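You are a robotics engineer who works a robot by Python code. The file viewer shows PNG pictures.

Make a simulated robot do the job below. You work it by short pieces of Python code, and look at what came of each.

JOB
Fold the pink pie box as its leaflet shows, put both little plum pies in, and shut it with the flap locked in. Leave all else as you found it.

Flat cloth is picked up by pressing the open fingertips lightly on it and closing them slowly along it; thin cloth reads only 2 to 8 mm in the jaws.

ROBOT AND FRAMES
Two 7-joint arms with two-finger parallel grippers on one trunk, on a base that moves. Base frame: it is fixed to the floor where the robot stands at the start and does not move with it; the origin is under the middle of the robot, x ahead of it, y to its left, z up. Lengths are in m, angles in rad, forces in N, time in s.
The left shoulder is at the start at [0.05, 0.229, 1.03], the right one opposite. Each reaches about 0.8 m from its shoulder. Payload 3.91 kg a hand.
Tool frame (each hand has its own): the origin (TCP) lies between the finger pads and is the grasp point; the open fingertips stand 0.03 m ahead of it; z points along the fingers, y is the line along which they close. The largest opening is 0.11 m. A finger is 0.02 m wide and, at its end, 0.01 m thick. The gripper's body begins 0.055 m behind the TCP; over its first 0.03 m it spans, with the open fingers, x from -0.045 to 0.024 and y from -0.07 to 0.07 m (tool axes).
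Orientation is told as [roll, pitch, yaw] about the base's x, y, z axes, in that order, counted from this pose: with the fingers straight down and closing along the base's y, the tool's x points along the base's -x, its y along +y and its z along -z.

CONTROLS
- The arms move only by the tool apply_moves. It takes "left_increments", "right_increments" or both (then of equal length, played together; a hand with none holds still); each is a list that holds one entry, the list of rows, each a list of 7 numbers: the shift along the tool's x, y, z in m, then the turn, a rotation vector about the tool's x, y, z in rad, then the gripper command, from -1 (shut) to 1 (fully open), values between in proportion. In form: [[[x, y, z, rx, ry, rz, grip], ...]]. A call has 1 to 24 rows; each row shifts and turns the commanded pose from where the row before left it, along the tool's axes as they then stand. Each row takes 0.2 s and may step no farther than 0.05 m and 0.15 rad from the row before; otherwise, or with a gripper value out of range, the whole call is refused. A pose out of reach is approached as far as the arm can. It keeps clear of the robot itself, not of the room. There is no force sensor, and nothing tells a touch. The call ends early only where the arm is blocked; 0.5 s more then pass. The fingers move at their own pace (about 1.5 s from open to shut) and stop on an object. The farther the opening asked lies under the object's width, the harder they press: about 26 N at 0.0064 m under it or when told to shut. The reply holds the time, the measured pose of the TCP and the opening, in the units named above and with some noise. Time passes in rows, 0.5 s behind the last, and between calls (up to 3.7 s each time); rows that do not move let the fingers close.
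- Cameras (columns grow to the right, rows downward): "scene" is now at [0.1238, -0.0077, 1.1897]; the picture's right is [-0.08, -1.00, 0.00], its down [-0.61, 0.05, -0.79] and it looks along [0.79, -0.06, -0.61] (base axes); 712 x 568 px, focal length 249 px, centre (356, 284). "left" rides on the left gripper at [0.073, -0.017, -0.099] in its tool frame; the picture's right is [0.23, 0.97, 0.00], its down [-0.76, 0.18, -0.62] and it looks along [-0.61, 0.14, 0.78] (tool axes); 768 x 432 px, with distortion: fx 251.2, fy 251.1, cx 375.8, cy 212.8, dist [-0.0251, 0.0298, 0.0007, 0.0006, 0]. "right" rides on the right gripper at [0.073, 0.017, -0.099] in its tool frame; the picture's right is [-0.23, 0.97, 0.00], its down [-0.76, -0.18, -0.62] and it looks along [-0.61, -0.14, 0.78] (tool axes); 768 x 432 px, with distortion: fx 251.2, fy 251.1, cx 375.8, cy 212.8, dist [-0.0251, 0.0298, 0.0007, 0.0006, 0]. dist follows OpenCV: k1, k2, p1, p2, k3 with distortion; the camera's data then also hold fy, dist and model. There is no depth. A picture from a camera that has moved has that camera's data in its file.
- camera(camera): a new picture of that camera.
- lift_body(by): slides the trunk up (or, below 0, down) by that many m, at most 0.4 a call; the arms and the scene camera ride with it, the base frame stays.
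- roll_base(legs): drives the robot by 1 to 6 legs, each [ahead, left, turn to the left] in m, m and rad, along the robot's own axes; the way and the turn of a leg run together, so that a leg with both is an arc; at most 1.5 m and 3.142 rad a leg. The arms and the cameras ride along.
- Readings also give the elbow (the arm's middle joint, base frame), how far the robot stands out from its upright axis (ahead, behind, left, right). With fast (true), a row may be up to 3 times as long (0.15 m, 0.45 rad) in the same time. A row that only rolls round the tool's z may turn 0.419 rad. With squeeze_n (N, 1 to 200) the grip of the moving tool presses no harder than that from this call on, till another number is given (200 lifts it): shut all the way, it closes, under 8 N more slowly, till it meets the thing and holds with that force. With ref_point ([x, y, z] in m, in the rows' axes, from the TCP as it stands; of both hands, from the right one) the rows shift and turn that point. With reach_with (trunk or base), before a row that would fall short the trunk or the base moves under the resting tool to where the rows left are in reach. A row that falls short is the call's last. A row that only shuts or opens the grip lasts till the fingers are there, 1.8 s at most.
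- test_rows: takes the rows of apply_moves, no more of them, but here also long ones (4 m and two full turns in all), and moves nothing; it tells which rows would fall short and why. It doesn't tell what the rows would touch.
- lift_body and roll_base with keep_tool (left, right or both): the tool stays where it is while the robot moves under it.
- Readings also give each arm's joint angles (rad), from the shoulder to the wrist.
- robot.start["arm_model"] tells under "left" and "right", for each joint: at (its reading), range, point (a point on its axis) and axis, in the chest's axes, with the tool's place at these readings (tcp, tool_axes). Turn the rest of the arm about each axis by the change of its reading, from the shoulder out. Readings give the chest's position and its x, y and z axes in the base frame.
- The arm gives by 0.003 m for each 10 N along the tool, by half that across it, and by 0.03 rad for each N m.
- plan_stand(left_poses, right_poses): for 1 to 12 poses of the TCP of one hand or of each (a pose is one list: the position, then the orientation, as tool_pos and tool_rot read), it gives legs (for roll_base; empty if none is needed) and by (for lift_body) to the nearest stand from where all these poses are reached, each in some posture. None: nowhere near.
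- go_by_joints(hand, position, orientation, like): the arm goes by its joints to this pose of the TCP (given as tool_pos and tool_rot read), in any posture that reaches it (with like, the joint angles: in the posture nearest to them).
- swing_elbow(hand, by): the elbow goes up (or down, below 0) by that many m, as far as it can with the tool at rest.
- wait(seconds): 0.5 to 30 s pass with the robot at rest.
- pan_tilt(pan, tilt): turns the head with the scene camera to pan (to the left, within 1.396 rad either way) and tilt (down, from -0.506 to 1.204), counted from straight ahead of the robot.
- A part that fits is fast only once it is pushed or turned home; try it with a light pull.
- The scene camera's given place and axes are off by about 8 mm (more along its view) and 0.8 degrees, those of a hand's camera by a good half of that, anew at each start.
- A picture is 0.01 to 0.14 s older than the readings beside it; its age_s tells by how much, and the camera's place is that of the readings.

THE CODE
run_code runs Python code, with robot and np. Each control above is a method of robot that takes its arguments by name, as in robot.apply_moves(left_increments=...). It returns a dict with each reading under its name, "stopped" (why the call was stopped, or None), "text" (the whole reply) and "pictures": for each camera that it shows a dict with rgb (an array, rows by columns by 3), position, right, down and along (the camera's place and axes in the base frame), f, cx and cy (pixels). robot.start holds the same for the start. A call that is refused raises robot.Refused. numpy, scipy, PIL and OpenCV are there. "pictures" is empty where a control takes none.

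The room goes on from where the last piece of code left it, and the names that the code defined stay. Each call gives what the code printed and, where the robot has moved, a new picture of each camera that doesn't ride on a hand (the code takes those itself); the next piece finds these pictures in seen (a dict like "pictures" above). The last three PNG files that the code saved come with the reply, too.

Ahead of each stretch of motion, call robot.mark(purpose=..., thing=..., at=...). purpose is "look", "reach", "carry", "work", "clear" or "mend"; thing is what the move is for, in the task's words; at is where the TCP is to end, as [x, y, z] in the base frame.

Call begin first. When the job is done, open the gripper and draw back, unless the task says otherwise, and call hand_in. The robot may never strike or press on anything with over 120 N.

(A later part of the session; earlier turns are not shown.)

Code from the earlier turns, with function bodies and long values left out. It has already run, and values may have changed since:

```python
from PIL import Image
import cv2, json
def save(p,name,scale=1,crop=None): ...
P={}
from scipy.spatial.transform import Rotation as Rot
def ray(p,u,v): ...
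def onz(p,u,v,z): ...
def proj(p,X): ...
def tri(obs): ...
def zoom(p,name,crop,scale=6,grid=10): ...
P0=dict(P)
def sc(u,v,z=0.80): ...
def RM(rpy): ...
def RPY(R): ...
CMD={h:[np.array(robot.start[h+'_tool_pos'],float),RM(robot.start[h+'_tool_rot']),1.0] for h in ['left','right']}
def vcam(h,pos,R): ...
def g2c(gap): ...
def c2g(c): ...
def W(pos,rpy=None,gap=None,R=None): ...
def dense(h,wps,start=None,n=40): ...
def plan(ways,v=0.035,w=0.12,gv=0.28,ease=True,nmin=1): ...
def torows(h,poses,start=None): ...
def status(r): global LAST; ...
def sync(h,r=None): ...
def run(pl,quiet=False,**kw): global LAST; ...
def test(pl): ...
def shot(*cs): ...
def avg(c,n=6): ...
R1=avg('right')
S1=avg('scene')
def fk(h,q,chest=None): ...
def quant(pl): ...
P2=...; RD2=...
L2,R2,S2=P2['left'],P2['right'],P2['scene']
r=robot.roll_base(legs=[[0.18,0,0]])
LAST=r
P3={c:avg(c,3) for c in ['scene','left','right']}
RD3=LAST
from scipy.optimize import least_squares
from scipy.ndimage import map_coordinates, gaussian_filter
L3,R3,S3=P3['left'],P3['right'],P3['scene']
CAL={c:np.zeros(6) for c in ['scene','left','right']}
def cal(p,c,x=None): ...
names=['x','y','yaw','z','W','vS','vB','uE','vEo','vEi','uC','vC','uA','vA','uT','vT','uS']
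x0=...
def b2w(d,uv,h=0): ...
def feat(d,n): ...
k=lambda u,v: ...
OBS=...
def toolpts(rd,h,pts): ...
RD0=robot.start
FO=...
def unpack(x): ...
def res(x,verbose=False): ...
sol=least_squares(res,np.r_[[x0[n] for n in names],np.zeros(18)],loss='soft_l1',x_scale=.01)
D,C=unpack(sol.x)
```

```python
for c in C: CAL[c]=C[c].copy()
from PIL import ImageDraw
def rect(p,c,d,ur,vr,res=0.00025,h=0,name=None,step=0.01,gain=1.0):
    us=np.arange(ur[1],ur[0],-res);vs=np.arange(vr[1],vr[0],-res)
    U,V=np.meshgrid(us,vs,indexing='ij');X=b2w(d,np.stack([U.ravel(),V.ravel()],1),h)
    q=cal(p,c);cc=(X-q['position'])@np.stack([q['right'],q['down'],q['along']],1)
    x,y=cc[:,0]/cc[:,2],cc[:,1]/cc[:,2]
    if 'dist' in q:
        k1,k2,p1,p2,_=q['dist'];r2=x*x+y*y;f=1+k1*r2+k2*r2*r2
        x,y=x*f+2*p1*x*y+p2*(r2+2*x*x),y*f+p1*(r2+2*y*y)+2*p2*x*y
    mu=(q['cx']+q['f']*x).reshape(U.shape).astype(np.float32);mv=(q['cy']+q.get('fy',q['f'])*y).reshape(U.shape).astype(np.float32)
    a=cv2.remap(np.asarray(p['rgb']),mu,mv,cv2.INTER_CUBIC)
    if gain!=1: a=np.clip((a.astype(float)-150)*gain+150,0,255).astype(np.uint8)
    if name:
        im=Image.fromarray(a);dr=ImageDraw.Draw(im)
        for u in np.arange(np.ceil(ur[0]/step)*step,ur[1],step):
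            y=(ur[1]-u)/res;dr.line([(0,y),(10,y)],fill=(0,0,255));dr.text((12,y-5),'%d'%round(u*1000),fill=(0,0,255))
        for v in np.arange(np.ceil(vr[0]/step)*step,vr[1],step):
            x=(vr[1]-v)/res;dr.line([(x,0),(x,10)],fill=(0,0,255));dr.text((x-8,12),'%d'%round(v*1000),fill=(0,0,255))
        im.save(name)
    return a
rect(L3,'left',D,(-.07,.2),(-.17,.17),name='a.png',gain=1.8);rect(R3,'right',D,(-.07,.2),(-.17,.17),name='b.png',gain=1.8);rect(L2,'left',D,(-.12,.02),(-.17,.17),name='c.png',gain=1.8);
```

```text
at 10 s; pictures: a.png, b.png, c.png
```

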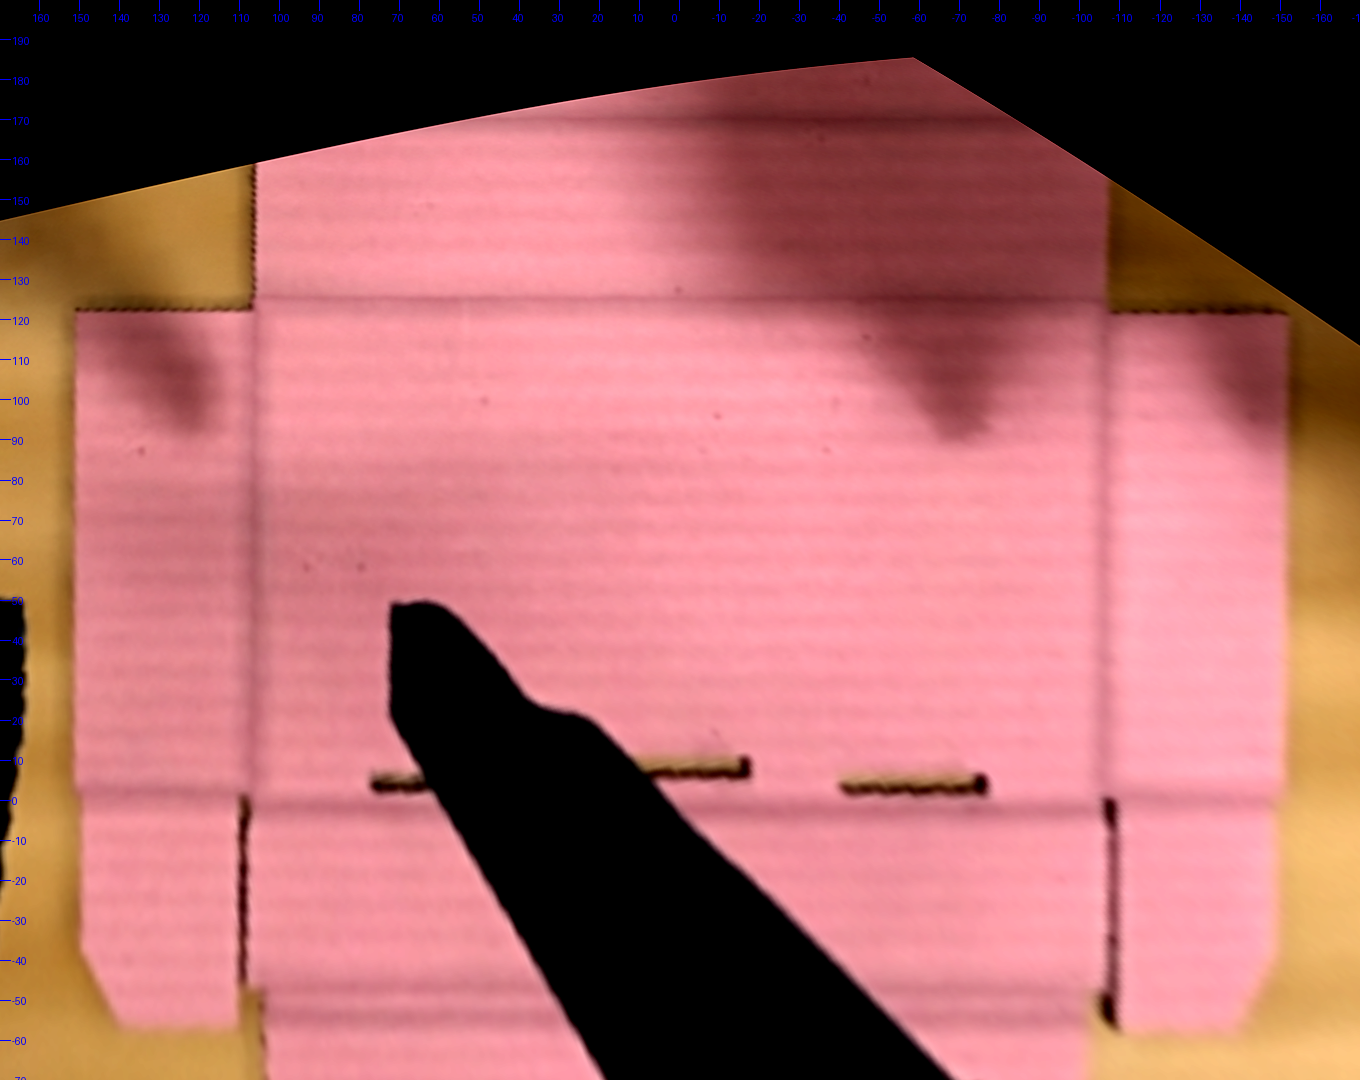

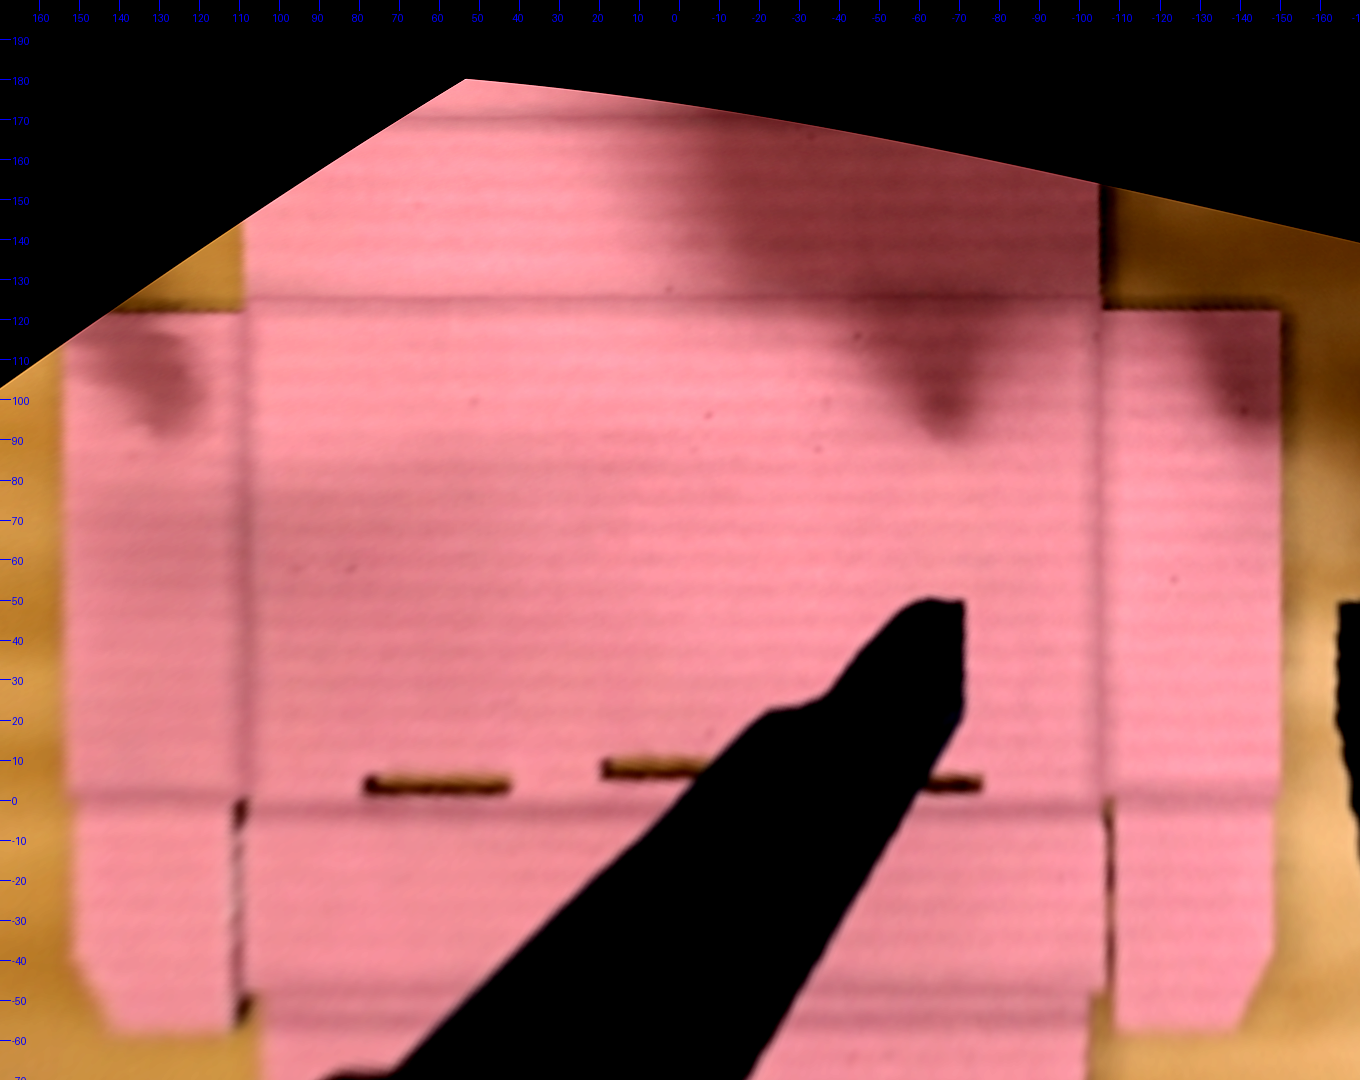

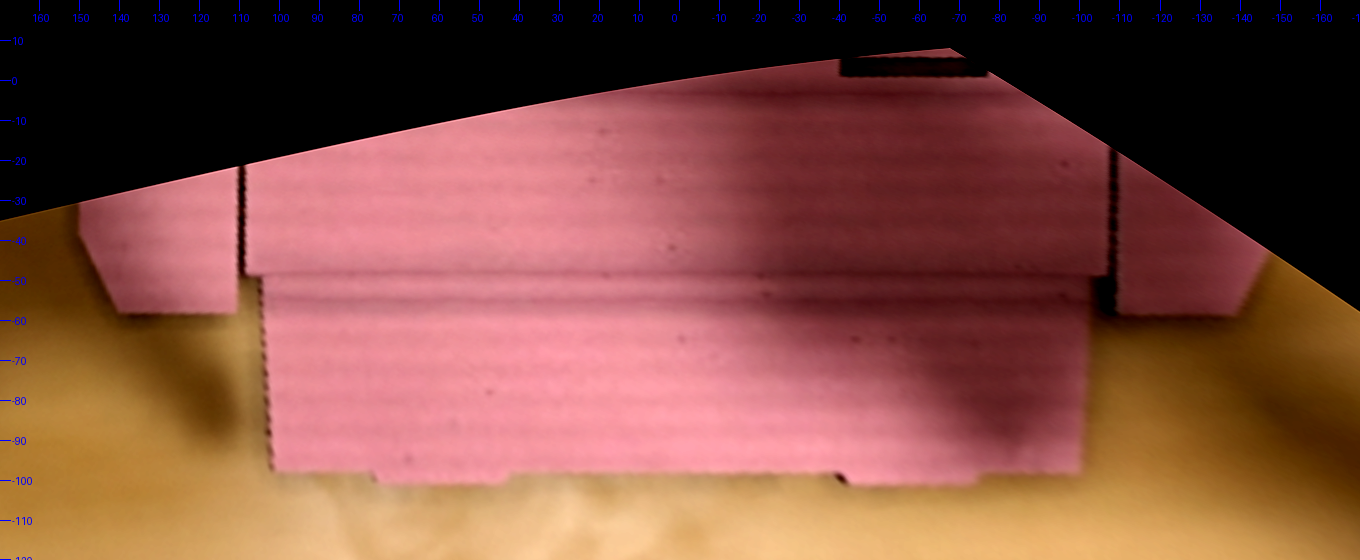

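```python
B=dict(x=D['x'],y=D['y'],yaw=D['yaw'],z=D['z'])   # box frame: ear-crease line, top face
ZT=0.7985
def Rz(a): return Rot.from_euler('z',a).as_matrix()
def Rx(a): return Rot.from_euler('x',a).as_matrix()
def Ry(a): return Rot.from_euler('y',a).as_matrix()
def bw(u,v,z,b=None):
    b=b or B; p=b2w(b,[u,v])[0];p[2]=ZT+z;return p     # z above the table
def wb(p,b=None):
    b=b or B; q=Rz(-b['yaw'])@(np.array(p)-[b['x'],b['y'],ZT]);return q
def TP(u,v,z,Rb,tip,gap,b=None):
    """pose with the tool point `tip` at box coords (u,v,z); Rb = tool axes in box frame"""
    b=b or B; R=Rz(b['yaw'])@Rb; return (bw(u,v,z,b)-R@np.array(tip),R,g2c(gap))
SG={'left':1,'right':-1}
def side(h,u,v,z,tilt,gap=0.06):
    s=SG[h]; return TP(u,s*v,z,Rx(-s*np.radians(tilt))@RM([0,0,np.pi]),[0,-s*gap/2,0.03],gap)
US=0.06
ways={h:[side(h,US,.158,.012,3),side(h,US,.157,-.0007,3)] for h in SG}
pl=plan(ways,v=[.025,.006]); test(pl)
robot.mark(purpose='reach',thing='side walls of the pink pie box',at=list(ways['left'][-1][0]))
run(pl)
P4={c:avg(c,2) for c in ['scene','left','right']}; RD4=LAST
zoom(P['left'],'l.png',(250,60,550,270),4.5);zoom(P['right'],'r.png',(210,60,510,270),4.5)
```

```text
6 rows; every row is in reach
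left pos [0.7022 0.0944 0.8313] rot [0.051, -0.003, 3.067] gap 0.0602 err mm [-0.2  0.5  2. ] rot err [ 0.002  0.003 -0.004] 
   q [1.499, 0.436, -1.492, 1.407, 1.532, -1.573, -2.243] elbow [0.5191, 0.338, 1.0135]
right pos [ 0.6873 -0.1627  0.8316] rot [-0.048, 0.004, 3.067] gap 0.0606 err mm [ 2.9 -0.   2.3] rot err [-0.005 -0.004 -0.004] 
   q [1.374, 0.62, -1.314, 1.562, -1.709, 1.665, 0.984] elbow [0.4868, -0.3946, 0.9815]
chest [0.1771, -0.0012, 1.0304] base [0.1802, -0.0022, -0.001] stopped None t 11.0
at 11 s; pictures: scene, l.png, r.png
```

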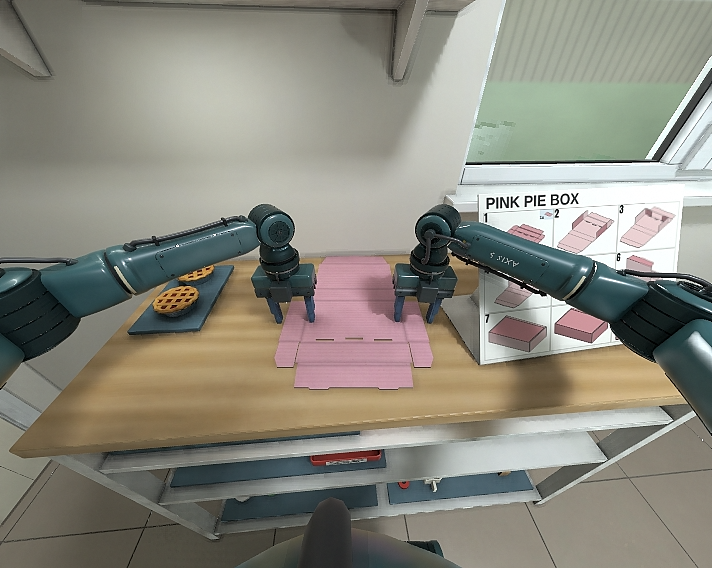

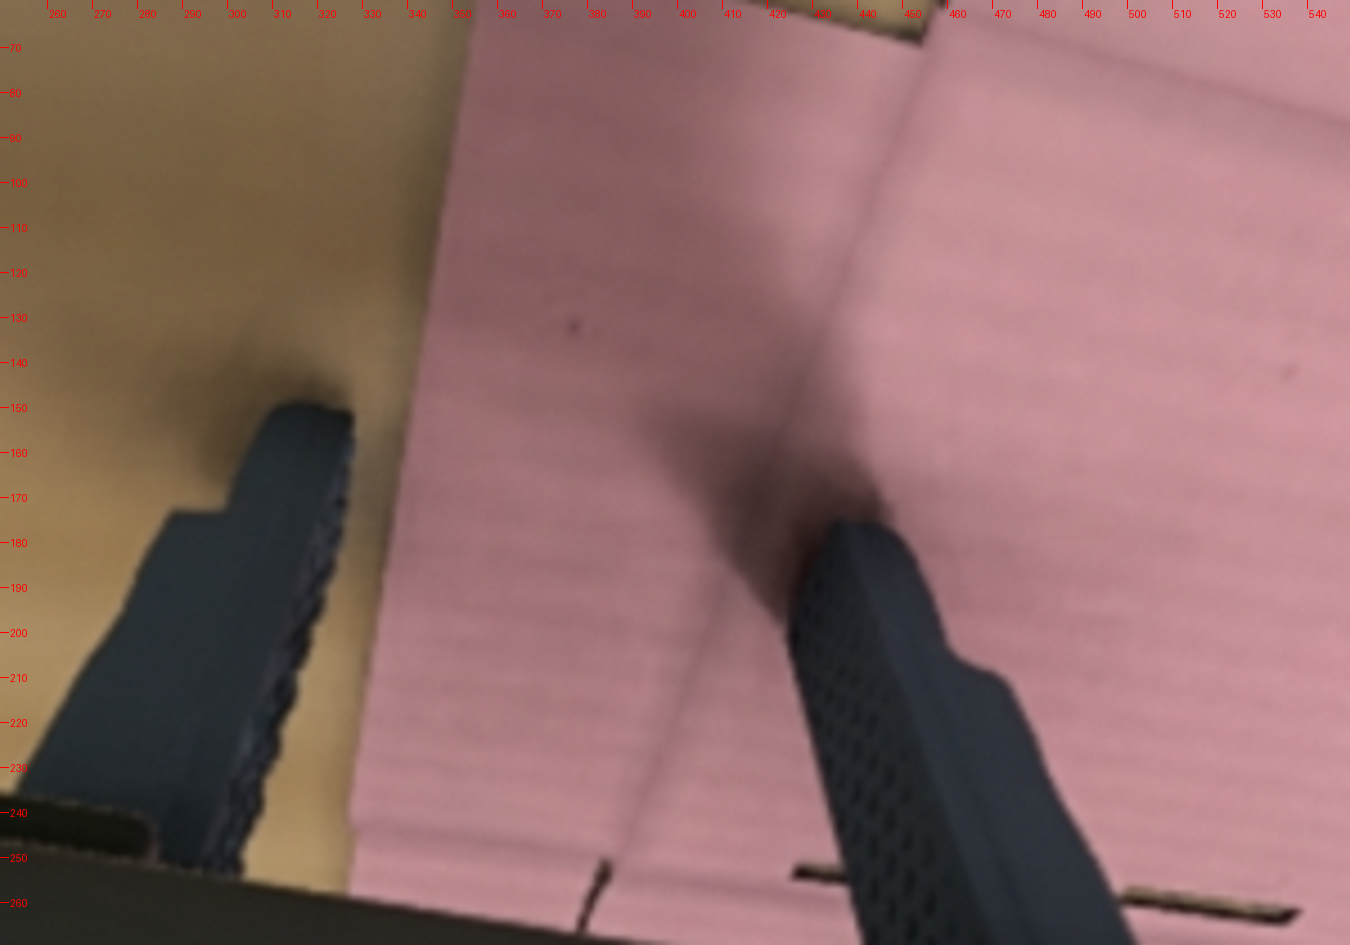

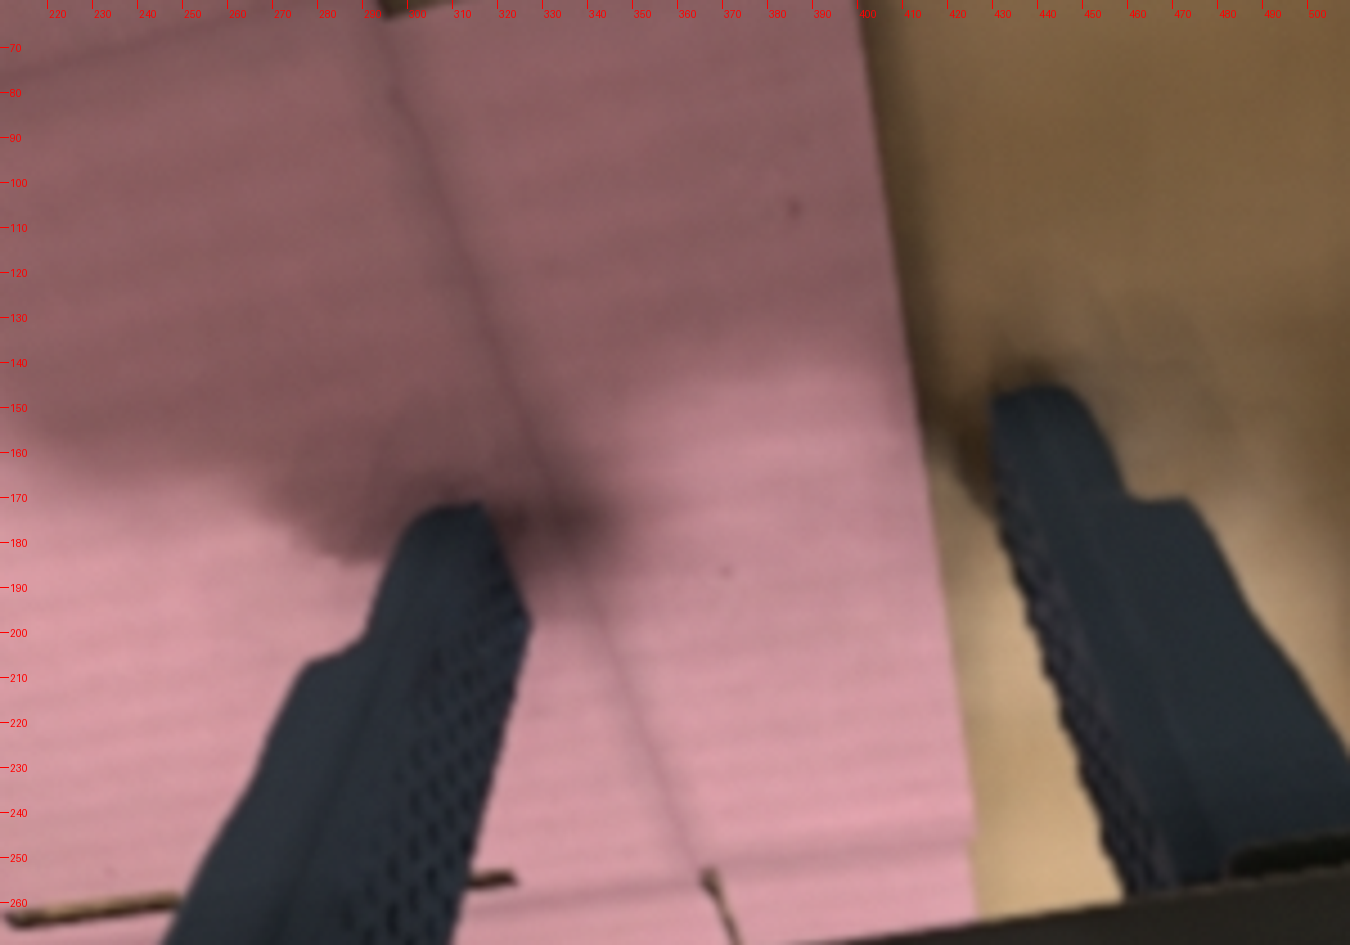

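```python
SEG=[]
for s in (1,-1):
    SEG+=[('e',(.004,s*.1517),(.12,s*.1517),(0,s)),('e',(.1226,s*.110),(.1226,s*.149),(1,0)),('e',(.126,s*.1067),(.168,s*.1067),(0,s)),
          ('e',(-.036,s*.150),(-.003,s*.150),(0,s)),('e',(-.058,s*.113),(-.058,s*.137),(-1,0)),('c',(.004,s*.1063),(.12,s*.1063),(0,s)),
          ('c',(-.046,s*.109),(-.004,s*.109),(0,s)),('e',(-.098,s*.078),(-.098,s*.099),(-1,0))]
SEG+=[('c',(.1255,-.1),(.1255,.1),(1,0)),('c',(-.0025,-.1),(-.0025,.1),(1,0)),('c',(.1705,-.1),(.1705,.1),(1,0)),('e',(-.098,-.038),(-.098,.038),(-1,0))]
def edgefit(p,c,b,segs=SEG,free=(0,1,2,3),it=3,rng=7,dbg=None,prior=None):
    q=cal(p,c);rgb=np.asarray(p['rgb']).astype(float);Bc=gaussian_filter(rgb[...,2],.6);H,Wd=Bc.shape
    pink=(rgb[...,0]-rgb[...,1]>15)&(rgb[...,2]>rgb[...,1]-12)&(rgb[...,0]>70)
    dark=cv2.dilate((cv2.erode(((rgb[...,0]<rgb[...,2]+6)&(rgb[...,0]<90)).astype(np.uint8),np.ones((4,4)))),np.ones((13,13)))>0
    x=np.array([b['x'],b['y'],b['yaw'],b['z']]);mk=lambda x:dict(x=x[0],y=x[1],yaw=x[2],z=x[3])
    free=list(free)
    for i in range(it):
        M=[]
        for t,a,bb,n in segs:
            a,bb,n=map(np.array,(a,bb,n));N=max(3,int(np.linalg.norm(bb-a)/.004))
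            for f in np.linspace(0,1,N):
                uv=a+(bb-a)*f;X=b2w(mk(x),[uv,uv+n*.001,uv+(bb-a)/np.linalg.norm(bb-a)*.001])
                cc=(X[0]-q['position'])
                if cc@q['along']<.03 or np.linalg.norm(cc)/(cc@q['along'])>2.1: continue
                P_=proj(q,X);tg=P_[2]-P_[0];nn=np.array([tg[1],-tg[0]]);nn/=np.linalg.norm(nn);nn*=np.sign(nn@(P_[1]-P_[0]))
                if not(8<P_[0,0]<Wd-9 and 8<P_[0,1]<H-9): continue
                if dark[int(P_[0,1]),int(P_[0,0])]: continue
                ss=np.arange(-rng,rng+.01,.1);pts=P_[0]+ss[:,None]*nn;val=map_coordinates(Bc,pts.T[::-1],order=1)
                val=gaussian_filter(val,4,mode='nearest')
                j=np.argmin(np.gradient(val)) if t=='e' else np.argmin(val-gaussian_filter(val,30,mode='nearest'))
                if j<5 or j>len(ss)-6: continue
                ins=(pts[j]-3*nn).round().astype(int)
                if not pink[np.clip(ins[1],0,H-1),np.clip(ins[0],0,Wd-1)]: continue
                M.append((uv,pts[j],nn))
        UV=np.array([m[0] for m in M]);PT=np.array([m[1] for m in M]);NN=np.array([m[2] for m in M])
        def f(y):
            xx=x.copy();xx[free]=y;return ((proj(q,b2w(mk(xx),UV))-PT)*NN).sum(1)
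        s=least_squares(f,x[free],loss='cauchy',f_scale=.7,x_scale=.01);x[free]=s.x;rng=max(3,rng*.6)
    return mk(x),len(M),np.median(abs(s.fun))
def tips(h,rd,b):
    g=rd[h+'_finger_gap'];X=toolpts(rd,h,[[0,-g/2,.03],[0,g/2,.03]])
    return np.array([Rz(-b['yaw'])@(x-[b['x'],b['y'],b['z']]) for x in X])*1000
for PP,rd in [(P2,RD2),(P3,RD3),(P4,RD4)]:
    for h in ['left','right']:
        b,n,e=edgefit(PP[h],h,B);print(h,{k_:round(v,4) for k_,v in b.items()},n,round(e,2),tips(h,rd,b).round(1).tolist())
    b,n,e=edgefit(PP['scene'],'scene',B,free=(0,1,2),rng=3);print('scene',{k_:round(v,4) for k_,v in b.items()},n,round(e,2))
a=rect(P4['left'],'left',D,(-.01,.14),(.04,.19),name='a.png',res=.0002,gain=1.3);a=rect(P4['right'],'right',D,(-.01,.14),(-.19,-.04),name='b.png',res=.0002,gain=1.3)
```

```text
left {'x': np.float64(0.633), 'y': np.float64(-0.0298), 'yaw': np.float64(-0.0723), 'z': np.float64(0.8004)} 73 0.21 [[-107.2, 147.9, 64.7], [-107.2, 88.0, 64.6]]
right {'x': np.float64(0.6331), 'y': np.float64(-0.0299), 'yaw': np.float64(-0.0669), 'z': np.float64(0.7994)} 53 0.1 [[-105.9, -106.9, 64.5], [-106.2, -167.0, 64.4]]
scene {'x': np.float64(0.634), 'y': np.float64(-0.0305), 'yaw': np.float64(-0.0715), 'z': np.float64(0.8013)} 240 0.1
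left {'x': np.float64(0.6334), 'y': np.float64(-0.0302), 'yaw': np.float64(-0.0727), 'z': np.float64(0.8009)} 288 0.3 [[71.1, 158.6, 62.8], [71.1, 98.7, 62.7]]
right {'x': np.float64(0.6338), 'y': np.float64(-0.0288), 'yaw': np.float64(-0.0671), 'z': np.float64(0.8018)} 268 0.21 [[69.4, -97.6, 61.9], [69.0, -157.7, 61.9]]
scene {'x': np.float64(0.6337), 'y': np.float64(-0.0296), 'yaw': np.float64(-0.0717), 'z': np.float64(0.8013)} 318 0.2
left {'x': np.float64(0.6318), 'y': np.float64(-0.0305), 'yaw': np.float64(-0.0718), 'z': np.float64(0.8007)} 171 0.22 [[61.2, 158.1, -0.9], [61.1, 98.0, 2.2]]
right {'x': np.float64(0.6331), 'y': np.float64(-0.029), 'yaw': np.float64(-0.0667), 'z': np.float64(0.801)} 171 0.23 [[63.4, -98.1, 2.1], [62.9, -158.6, -0.8]]
scene {'x': np.float64(0.6339), 'y': np.float64(-0.0298), 'yaw': np.float64(-0.073), 'z': np.float64(0.8013)} 239 0.2
at 11 s; pictures: a.png, b.png
```

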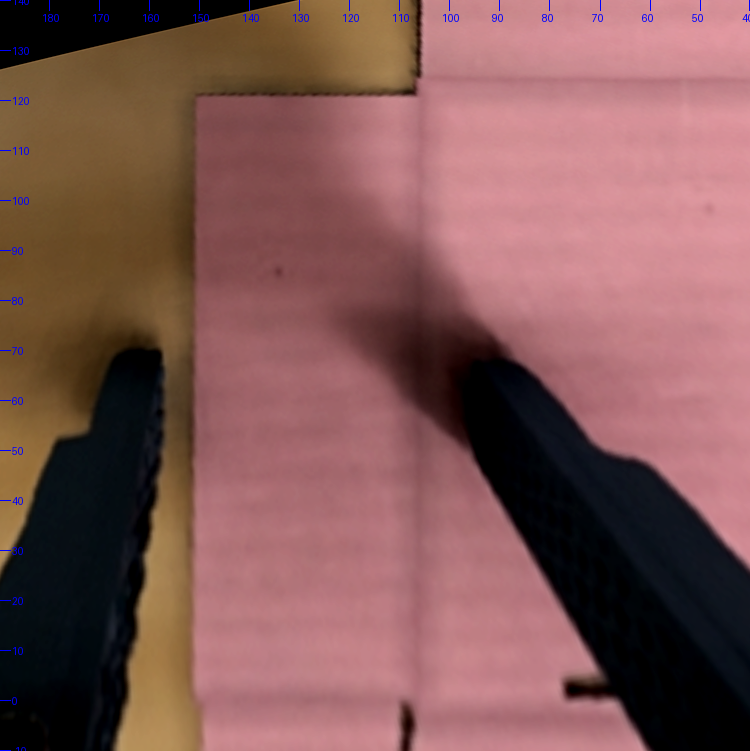

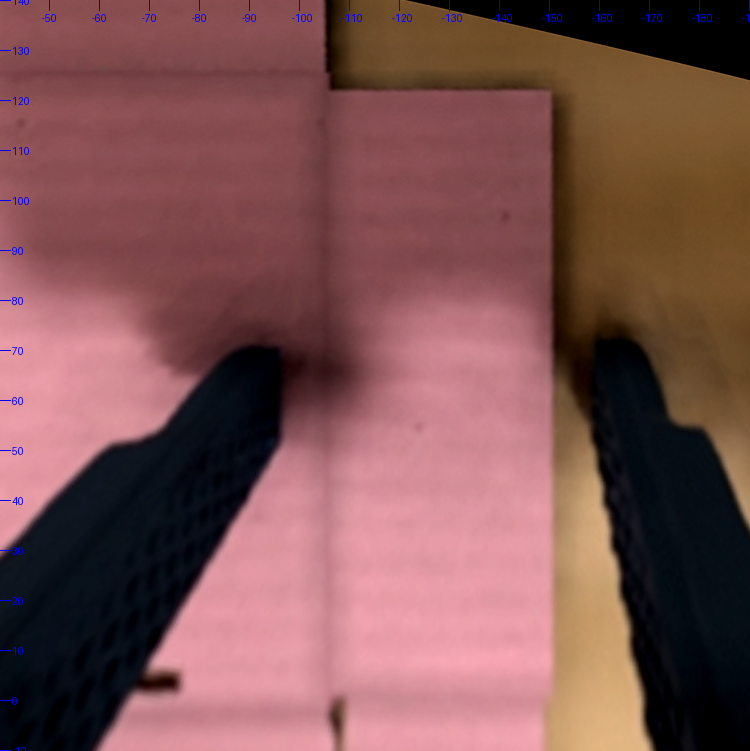

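```python
q=cal(R1,'right')
for v in [-.09,-.03,0,.03]:
    zs=np.arange(-.008,.004,.0001);X=np.array([b2w(D,[-.098,v],z)[0] for z in zs]);uv=proj(q,X)
    val=map_coordinates(np.asarray(R1['rgb'])[...,0].astype(float),uv.T[::-1],order=1)
    bg=np.linspace(val[:8].mean(),val[-8:].mean(),len(val));lo=val.min();k_=np.where(val<(bg+lo)/2)[0]
    print(v,'dark from',zs[k_[0]].round(4),zs[k_[-1]].round(4),'min',lo)
ways={'left':[side('left',US,.1505,-.0017,3)],'right':[side('right',US,.1490,-.0017,3)]}
pl=plan(ways,v=.003)
robot.mark(purpose='work',thing='side walls of the pink pie box',at=list(ways['left'][-1][0]))
run(pl)
P5={c:avg(c,2) for c in ['left','right']}; RD5=LAST
for h in ['left','right']:
    b,n,e=edgefit(P5[h],h,B);print(h,{k_:round(v,4) for k_,v in b.items()},n,round(e,2),tips(h,RD5,b).round(1).tolist())
zoom(P['left'],'l.png',(280,110,480,250),6);zoom(P['right'],'r.png',(280,110,480,250),6)
```

```text
-0.09 dark from -0.002 0.0003 min 76.70452351326645
-0.03 dark from -0.0023 0.0003 min 78.25597620767881
0 dark from -0.0023 0.0003 min 78.19978338539913
0.03 dark from -0.0023 0.0001 min 75.65323099777217
left pos [0.702  0.0878 0.8318] rot [0.041, 0.001, 3.069] gap 0.061 err mm [0.1 0.4 3.5] rot err [ 0.011 -0.002 -0.002] 
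   q [1.501, 0.419, -1.494, 1.403, 1.525, -1.574, -2.229] elbow [0.5201, 0.3357, 1.0116]
right pos [ 0.6861 -0.1576  0.8317] rot [-0.042, 0.003, 3.069] gap 0.0606 err mm [ 1.2 -2.9  3.4] rot err [-0.011 -0.002 -0.002] 
   q [1.375, 0.602, -1.319, 1.555, -1.716, 1.67, 0.995] elbow [0.4892, -0.3904, 0.9834]
chest [0.1767, -0.0012, 1.0303] base [0.1802, -0.0023, -0.001] stopped None t 12.1
left {'x': np.float64(0.6311), 'y': np.float64(-0.0301), 'yaw': np.float64(-0.071), 'z': np.float64(0.8033)} 164 0.27 [[62.4, 151.9, -2.7], [62.3, 90.9, -0.2]]
right {'x': np.float64(0.6333), 'y': np.float64(-0.0286), 'yaw': np.float64(-0.0687), 'z': np.float64(0.801)} 165 0.22 [[61.8, -93.5, 2.0], [61.6, -154.0, -0.6]]
at 12 s; pictures: scene, l.png, r.png
```

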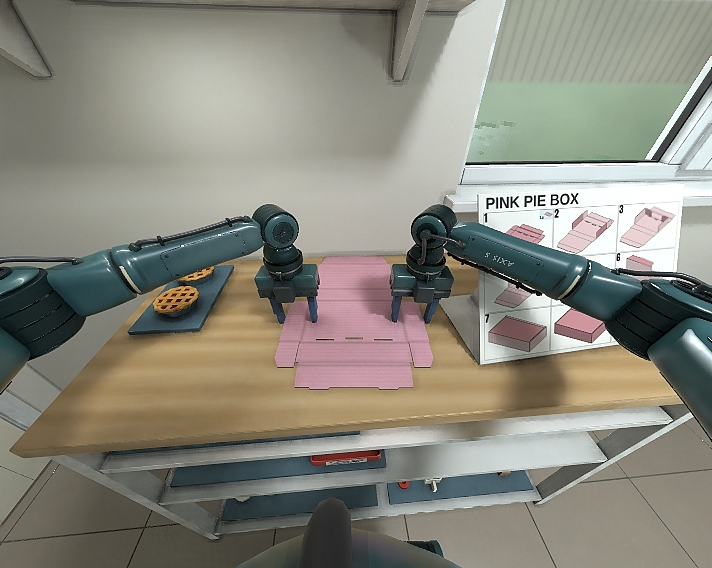

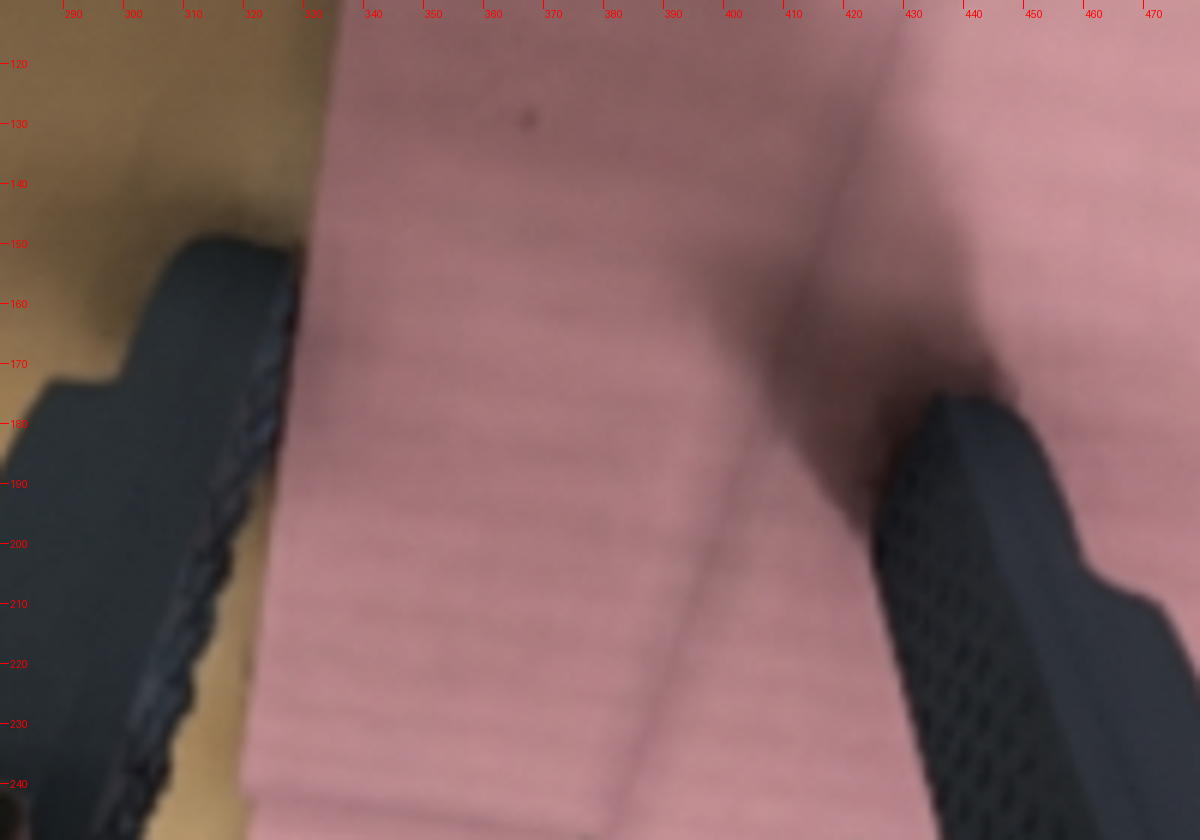

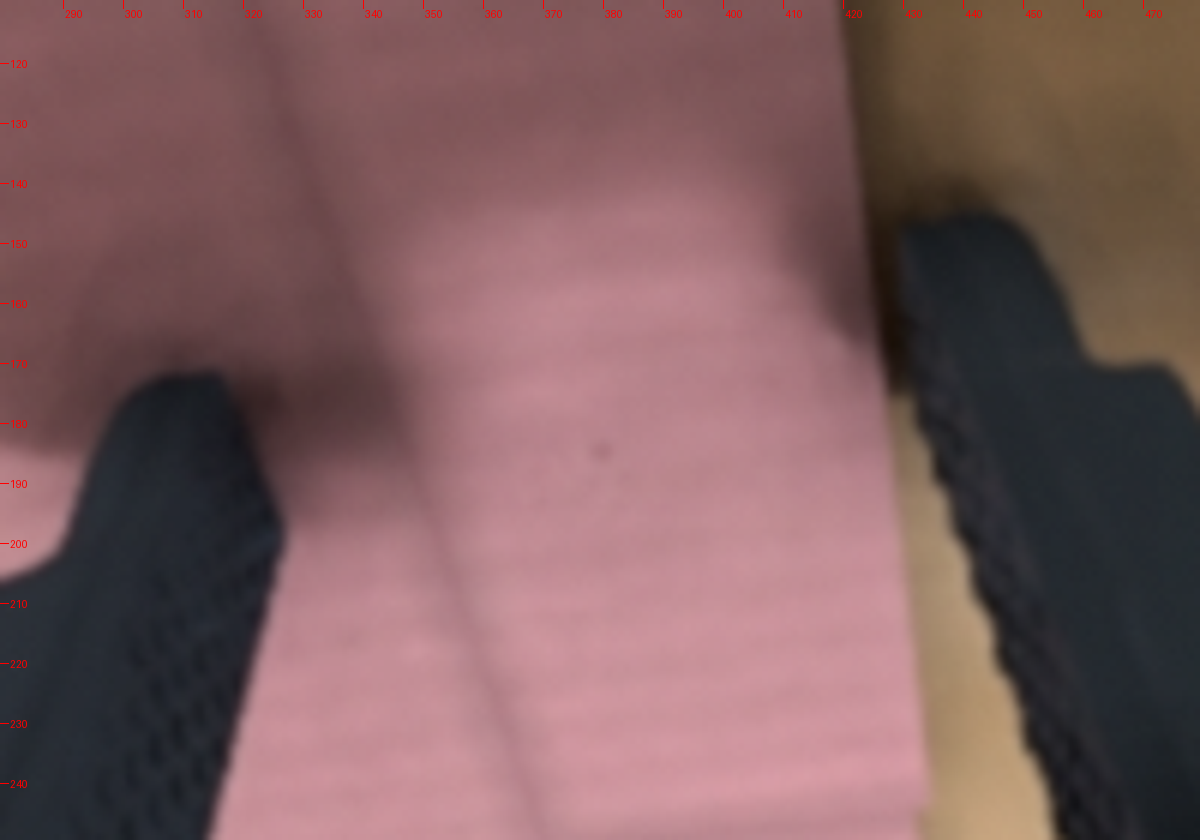

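```python
print('leaflet TL',tri([(cal(S1,'scene'),443,168.3),(cal(S3,'scene'),478,189)]),'BL',tri([(cal(S1,'scene'),446.5,300),(cal(S3,'scene'),481,363.5)]))
OFF={'left':0.0,'right':-0.0015}
seq=[(.1480,-.0005,3),(.1478,.0020,.5),(.1475,.0050,-2),(.1468,.0100,-1),(.1455,.0155,1)]
ways={h:[side(h,US,v+OFF[h],z,t) for v,z,t in seq] for h in SG}
pl=plan(ways,v=.0025,w=.03)
print(len(pl['left']))
robot.mark(purpose='work',thing='side walls of the pink pie box',at=list(ways['left'][-1][0]))
run(pl)
P6=shot('left','right')
save(P['left'],'l.png',1.5);save(P['right'],'r.png',1.5)
```

```text
leaflet TL (array([ 0.74612534, -0.25959727,  1.05829907]), [array([ 0.5, -0.9]), array([-0.8,  1.1])]) BL (array([ 0.56206487, -0.25720849,  0.80488636]), [array([ 0.1, -0. ]), array([-0.1,  0. ])])
10
left pos [0.7022 0.0865 0.8441] rot [0.007, -0.003, 3.073] gap 0.0619 err mm [ 0.7  5.1 -0.4] rot err [0.011 0.002 0.002] 
   q [1.525, 0.393, -1.491, 1.386, 1.525, -1.621, -2.217] elbow [0.5262, 0.3273, 1.017]
right pos [ 0.6886 -0.1535  0.8443] rot [-0.006, -0.003, 3.072] gap 0.0619 err mm [ 3.2 -4.9 -0.2] rot err [-0.011  0.004  0.001] 
   q [1.41, 0.571, -1.323, 1.536, -1.709, 1.723, 1.005] elbow [0.4965, -0.3806, 0.9892]
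chest [0.1791, -0.0, 1.0311] base [0.1802, -0.0022, -0.001] stopped None t 14.5
at 14 s; pictures: scene, l.png, r.png
```

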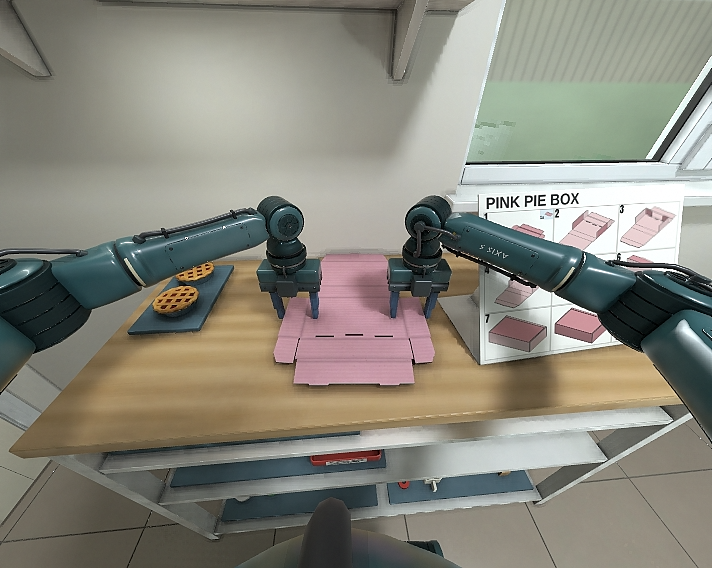

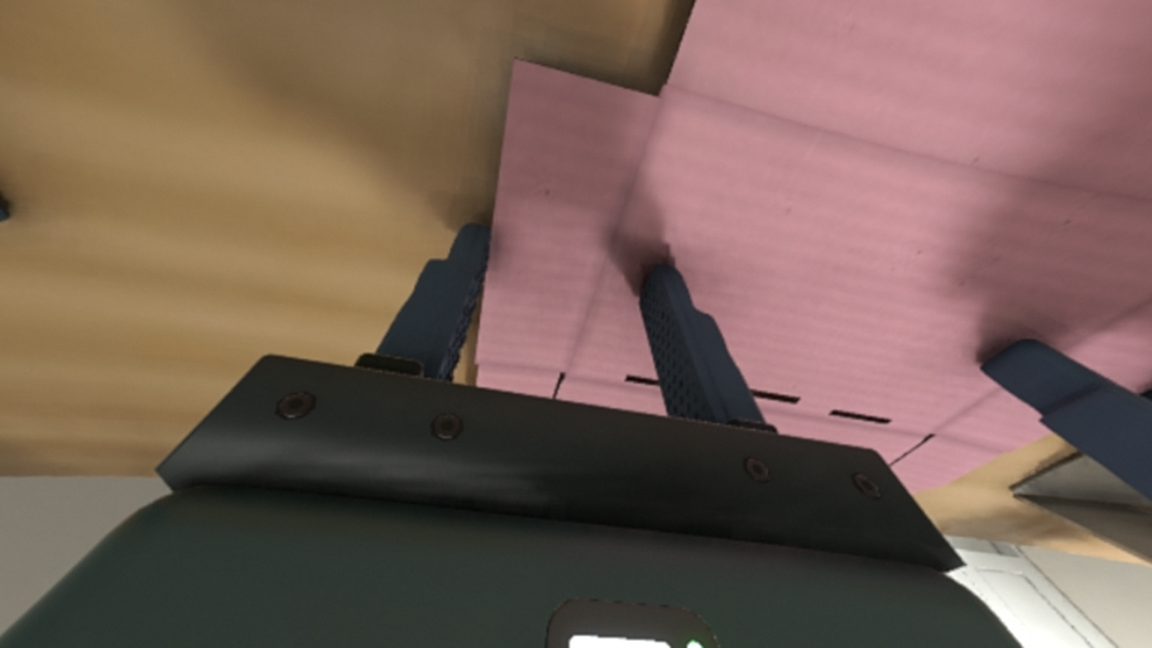

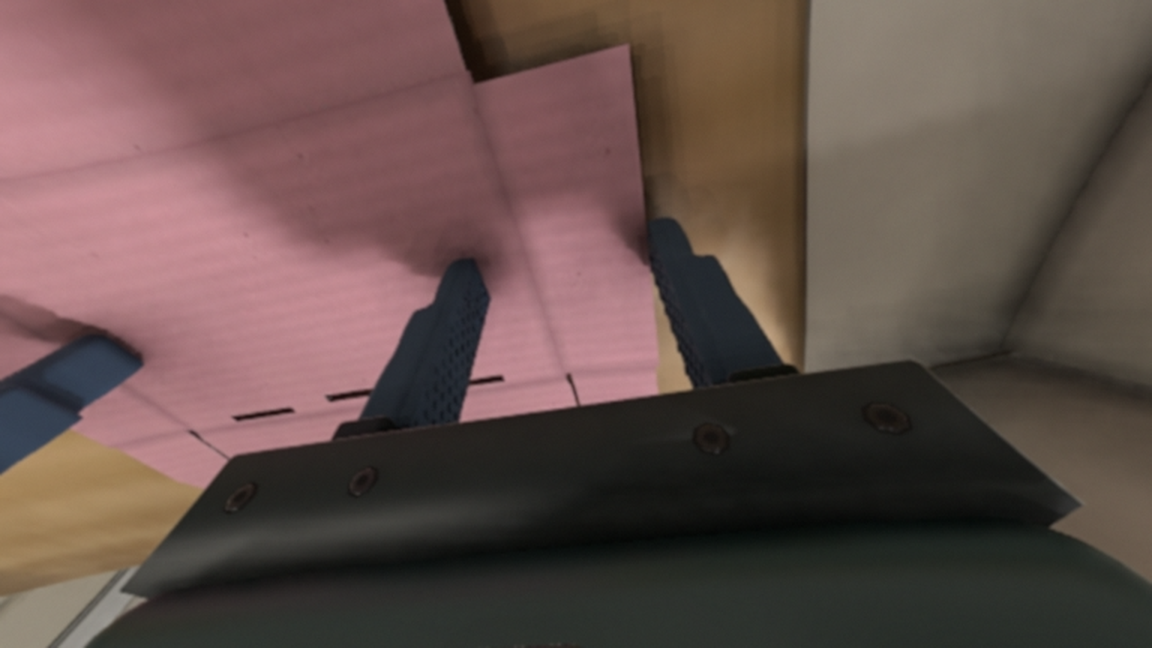

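```python
ZT=0.7985; TH=0.0023
def H(axis,pt,ang):
    R=Rot.from_rotvec(np.array(axis,float)*np.radians(ang)).as_matrix();T=np.eye(4);T[:3,:3]=R;T[:3,3]=np.array(pt)-R@np.array(pt);return T
G=dict(uL=.2878,uF=.330,vL=.1025,vF=.084)
def polys():
    p={'base':[(-.0025,-.1063),(.1255,-.1063),(.1255,.1063),(-.0025,.1063)],
     'front':[(-.0025,-.108),(-.0025,.108),(-.0485,.108),(-.0485,-.108)],'top':[(-.0485,-.1035),(-.0485,.1035),(-.055,.1035),(-.055,-.1035)],
     'inner':[(-.055,-.1035),(-.055,.1035),(-.098,.101),(-.098,.0755),(-.101,.0745),(-.101,.043),(-.098,.042),(-.098,-.042),(-.101,-.043),(-.101,-.0745),(-.098,-.0755),(-.098,-.101)],
     'back':[(.1255,-.1067),(.1705,-.1067),(.1705,.1067),(.1255,.1067)],'lid':[(.1705,-G['vL']),(G['uL'],-G['vL']),(G['uL'],G['vL']),(.1705,G['vL'])],
     'flap':[(G['uL'],-.098),(G['uF'],-G['vF']),(G['uF'],-.017),(G['uF']+.003,-.016),(G['uF']+.003,.016),(G['uF'],.017),(G['uF'],G['vF']),(G['uL'],.098)]}
    for n,s in (('L',1),('R',-1)):
        p['side'+n]=[(.0005,s*.1063),(.1226,s*.1063),(.1226,s*.1517),(.0005,s*.1517)]
        p['ear'+n]=[(.0005,s*.110),(.0005,s*.150),(-.0385,s*.150),(-.058,s*.140),(-.058,s*.110)]
        p['slot'+n]=[(.0012,s*.041),(.0065,s*.041),(.0065,s*.077),(.0012,s*.077)]
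    p['slotM']=[(.0057,-.018),(.011,-.018),(.011,.018),(.0057,.018)]
    return p
M0=dict(x=.6332,y=-.0298,z=.8002,yaw=-4.02,pitch=0,roll=0,sideL=0,sideR=0,earL=0,earR=0,front=0,top=0,inner=0,back=0,lid=0,flap=0)
def frames(m):
    T=np.eye(4);T[:3,:3]=Rot.from_euler('xyz',[m['roll'],m['pitch'],m['yaw']],degrees=True).as_matrix();T[:3,3]=[m['x'],m['y'],m['z']]
    F={'base':T,'slotL':T,'slotR':T,'slotM':T}
    for n,s in (('L',1),('R',-1)):
        F['side'+n]=T@H([s,0,0],[0,s*.1063,0],m['side'+n]);F['ear'+n]=F['side'+n]@H([0,1,0],[.0005,0,0],m['ear'+n])
    F['front']=T@H([0,1,0],[-.0025,0,0],m['front']);F['top']=F['front']@H([0,1,0],[-.0485,0,0],m['top']);F['inner']=F['top']@H([0,1,0],[-.055,0,0],m['inner'])
    F['back']=T@H([0,-1,0],[.1255,0,0],m['back']);F['lid']=F['back']@H([0,-1,0],[.1705,0,0],m['lid']);F['flap']=F['lid']@H([0,-1,0],[G['uL'],0,0],m['flap'])
    return F
def mp(m,panel,u,v,w=0,F=None): 
    return ((F or frames(m))[panel]@[u,v,w,1])[:3]
def over(p,c,m,name,crop=None,scale=2,skip=(),extra=None):
    q=cal(p,c);im=Image.fromarray(np.asarray(p['rgb']));crop=crop or (0,0,*im.size)
    im=im.crop(crop);im=im.resize((int(im.width*scale),int(im.height*scale)),Image.BICUBIC);dr=ImageDraw.Draw(im);F=frames(m)
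    for n,pl_ in polys().items():
        if n in skip: continue
        T=F[n];w=TH/2*np.sign((q['position']-T[:3,3]-T[:3,:3]@np.r_[pl_[0],0])@T[:3,2])
        for a,b in zip(pl_,pl_[1:]+pl_[:1]):
            X=np.array([mp(m,n,*(np.array(a)*(1-f)+np.array(b)*f),w,F) for f in np.linspace(0,1,13)]);cc=X-q['position'];ok=(cc@q['along']>.02)&(np.linalg.norm(cc,axis=1)<2.3*(cc@q['along']))
            uv=(proj(q,X)-crop[:2]+.5)*scale
            for i in range(12):
                if ok[i] and ok[i+1] and i%2==0: dr.line([tuple(uv[i]),tuple(uv[i+1])],fill=(0,255,0))
    if extra is not None:
        for uv in (proj(q,extra)-crop[:2]+.5)*scale: dr.ellipse([uv[0]-3,uv[1]-3,uv[0]+3,uv[1]+3],outline=(255,255,0))
    g=10 if scale>=3.5 else 20 if scale>=1.8 else 50
    for u in range((crop[0]//g+1)*g,crop[2],g):
        x=(u-crop[0]+.5)*scale; dr.line([(x,0),(x,8)],fill=(255,0,0)); dr.text((x+2,8),str(u),fill=(255,0,0))
    for v in range((crop[1]//g+1)*g,crop[3],g):
        y=(v-crop[1]+.5)*scale; dr.line([(0,y),(8,y)],fill=(255,0,0)); dr.text((10,y-5),str(v),fill=(255,0,0))
    im.save(name)
def fitm(m,obs,free,w=0):
    """obs: (pic,cam,panel,u,v,px,py)"""
    qs=[cal(o[0],o[1]) for o in obs]
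    def f(x):
        mm=dict(m);mm.update(zip(free,x));F=frames(mm);out=[]
        for q,o in zip(qs,obs):
            T=F[o[2]];ww=TH/2*np.sign((q['position']-T[:3,3]-T[:3,:3]@[o[3],o[4],0])@T[:3,2])
            out+=list(proj(q,mp(mm,o[2],o[3],o[4],ww,F))[0]-o[5:7])
        return np.r_[out,[(xi-m[k_])/(.05 if k_ in 'xyz' else 100) for k_,xi in zip(free,x)]]
    s=least_squares(f,[m[k_] for k_ in free],x_scale=[.001 if k_ in 'xyz' else 1 for k_ in free],loss='soft_l1')
    mm=dict(m);mm.update(zip(free,map(float,s.x)));print({k_:round(mm[k_],4 if k_ in 'xyz' else 1) for k_ in free},'res',s.fun[:2*len(obs)].round(1).tolist());return mm
Lp,Rp=P6['left'],P6['right']
obs=[(Lp,'left','sideL',.1226,.1517,*k(514,59)),(Lp,'left','base',.1226,.1075,*k(659,97)),(Lp,'left','base',.0005,.109,*k(563,373)),(Lp,'left','base',.0005,-.109,*k(933,435)),
(Lp,'left','base',.004,.077,*k(626,378)),(Lp,'left','base',.004,-.077,*k(889,421)),
(Rp,'right','sideR',.1226,-.1517,*k(629,44)),(Rp,'right','base',.1226,-.1075,*k(476,83)),(Rp,'right','base',.0005,-.109,*k(569,374)),(Rp,'right','base',.0005,.109,*k(190,431)),
(Rp,'right','base',.004,-.077,*k(503,378)),(Rp,'right','base',.004,.077,*k(234,418))]
m=fitm(M0,obs,['x','y','z','yaw','pitch','roll','sideL','sideR'])
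over(S3,'scene',M0,'a.png',(265,245,445,400),7)
over(seen['scene'],'scene',m,'b.png',(265,245,445,400),7)
```

```text
{'x': 0.6329, 'y': -0.0299, 'z': 0.8094, 'yaw': -3.8, 'pitch': 0.6, 'roll': 0.0, 'sideL': 13.0, 'sideR': 2.4} res [0.1, -0.1, 0.1, -1.1, 0.2, -0.1, 2.8, -1.4, 0.9, -0.0, 1.6, -0.2, -1.5, 1.6, -0.4, 2.9, -0.1, -0.7, -0.0, 0.3, 0.4, -0.2, 1.5, 0.9]
at 14 s; pictures: a.png, b.png
```

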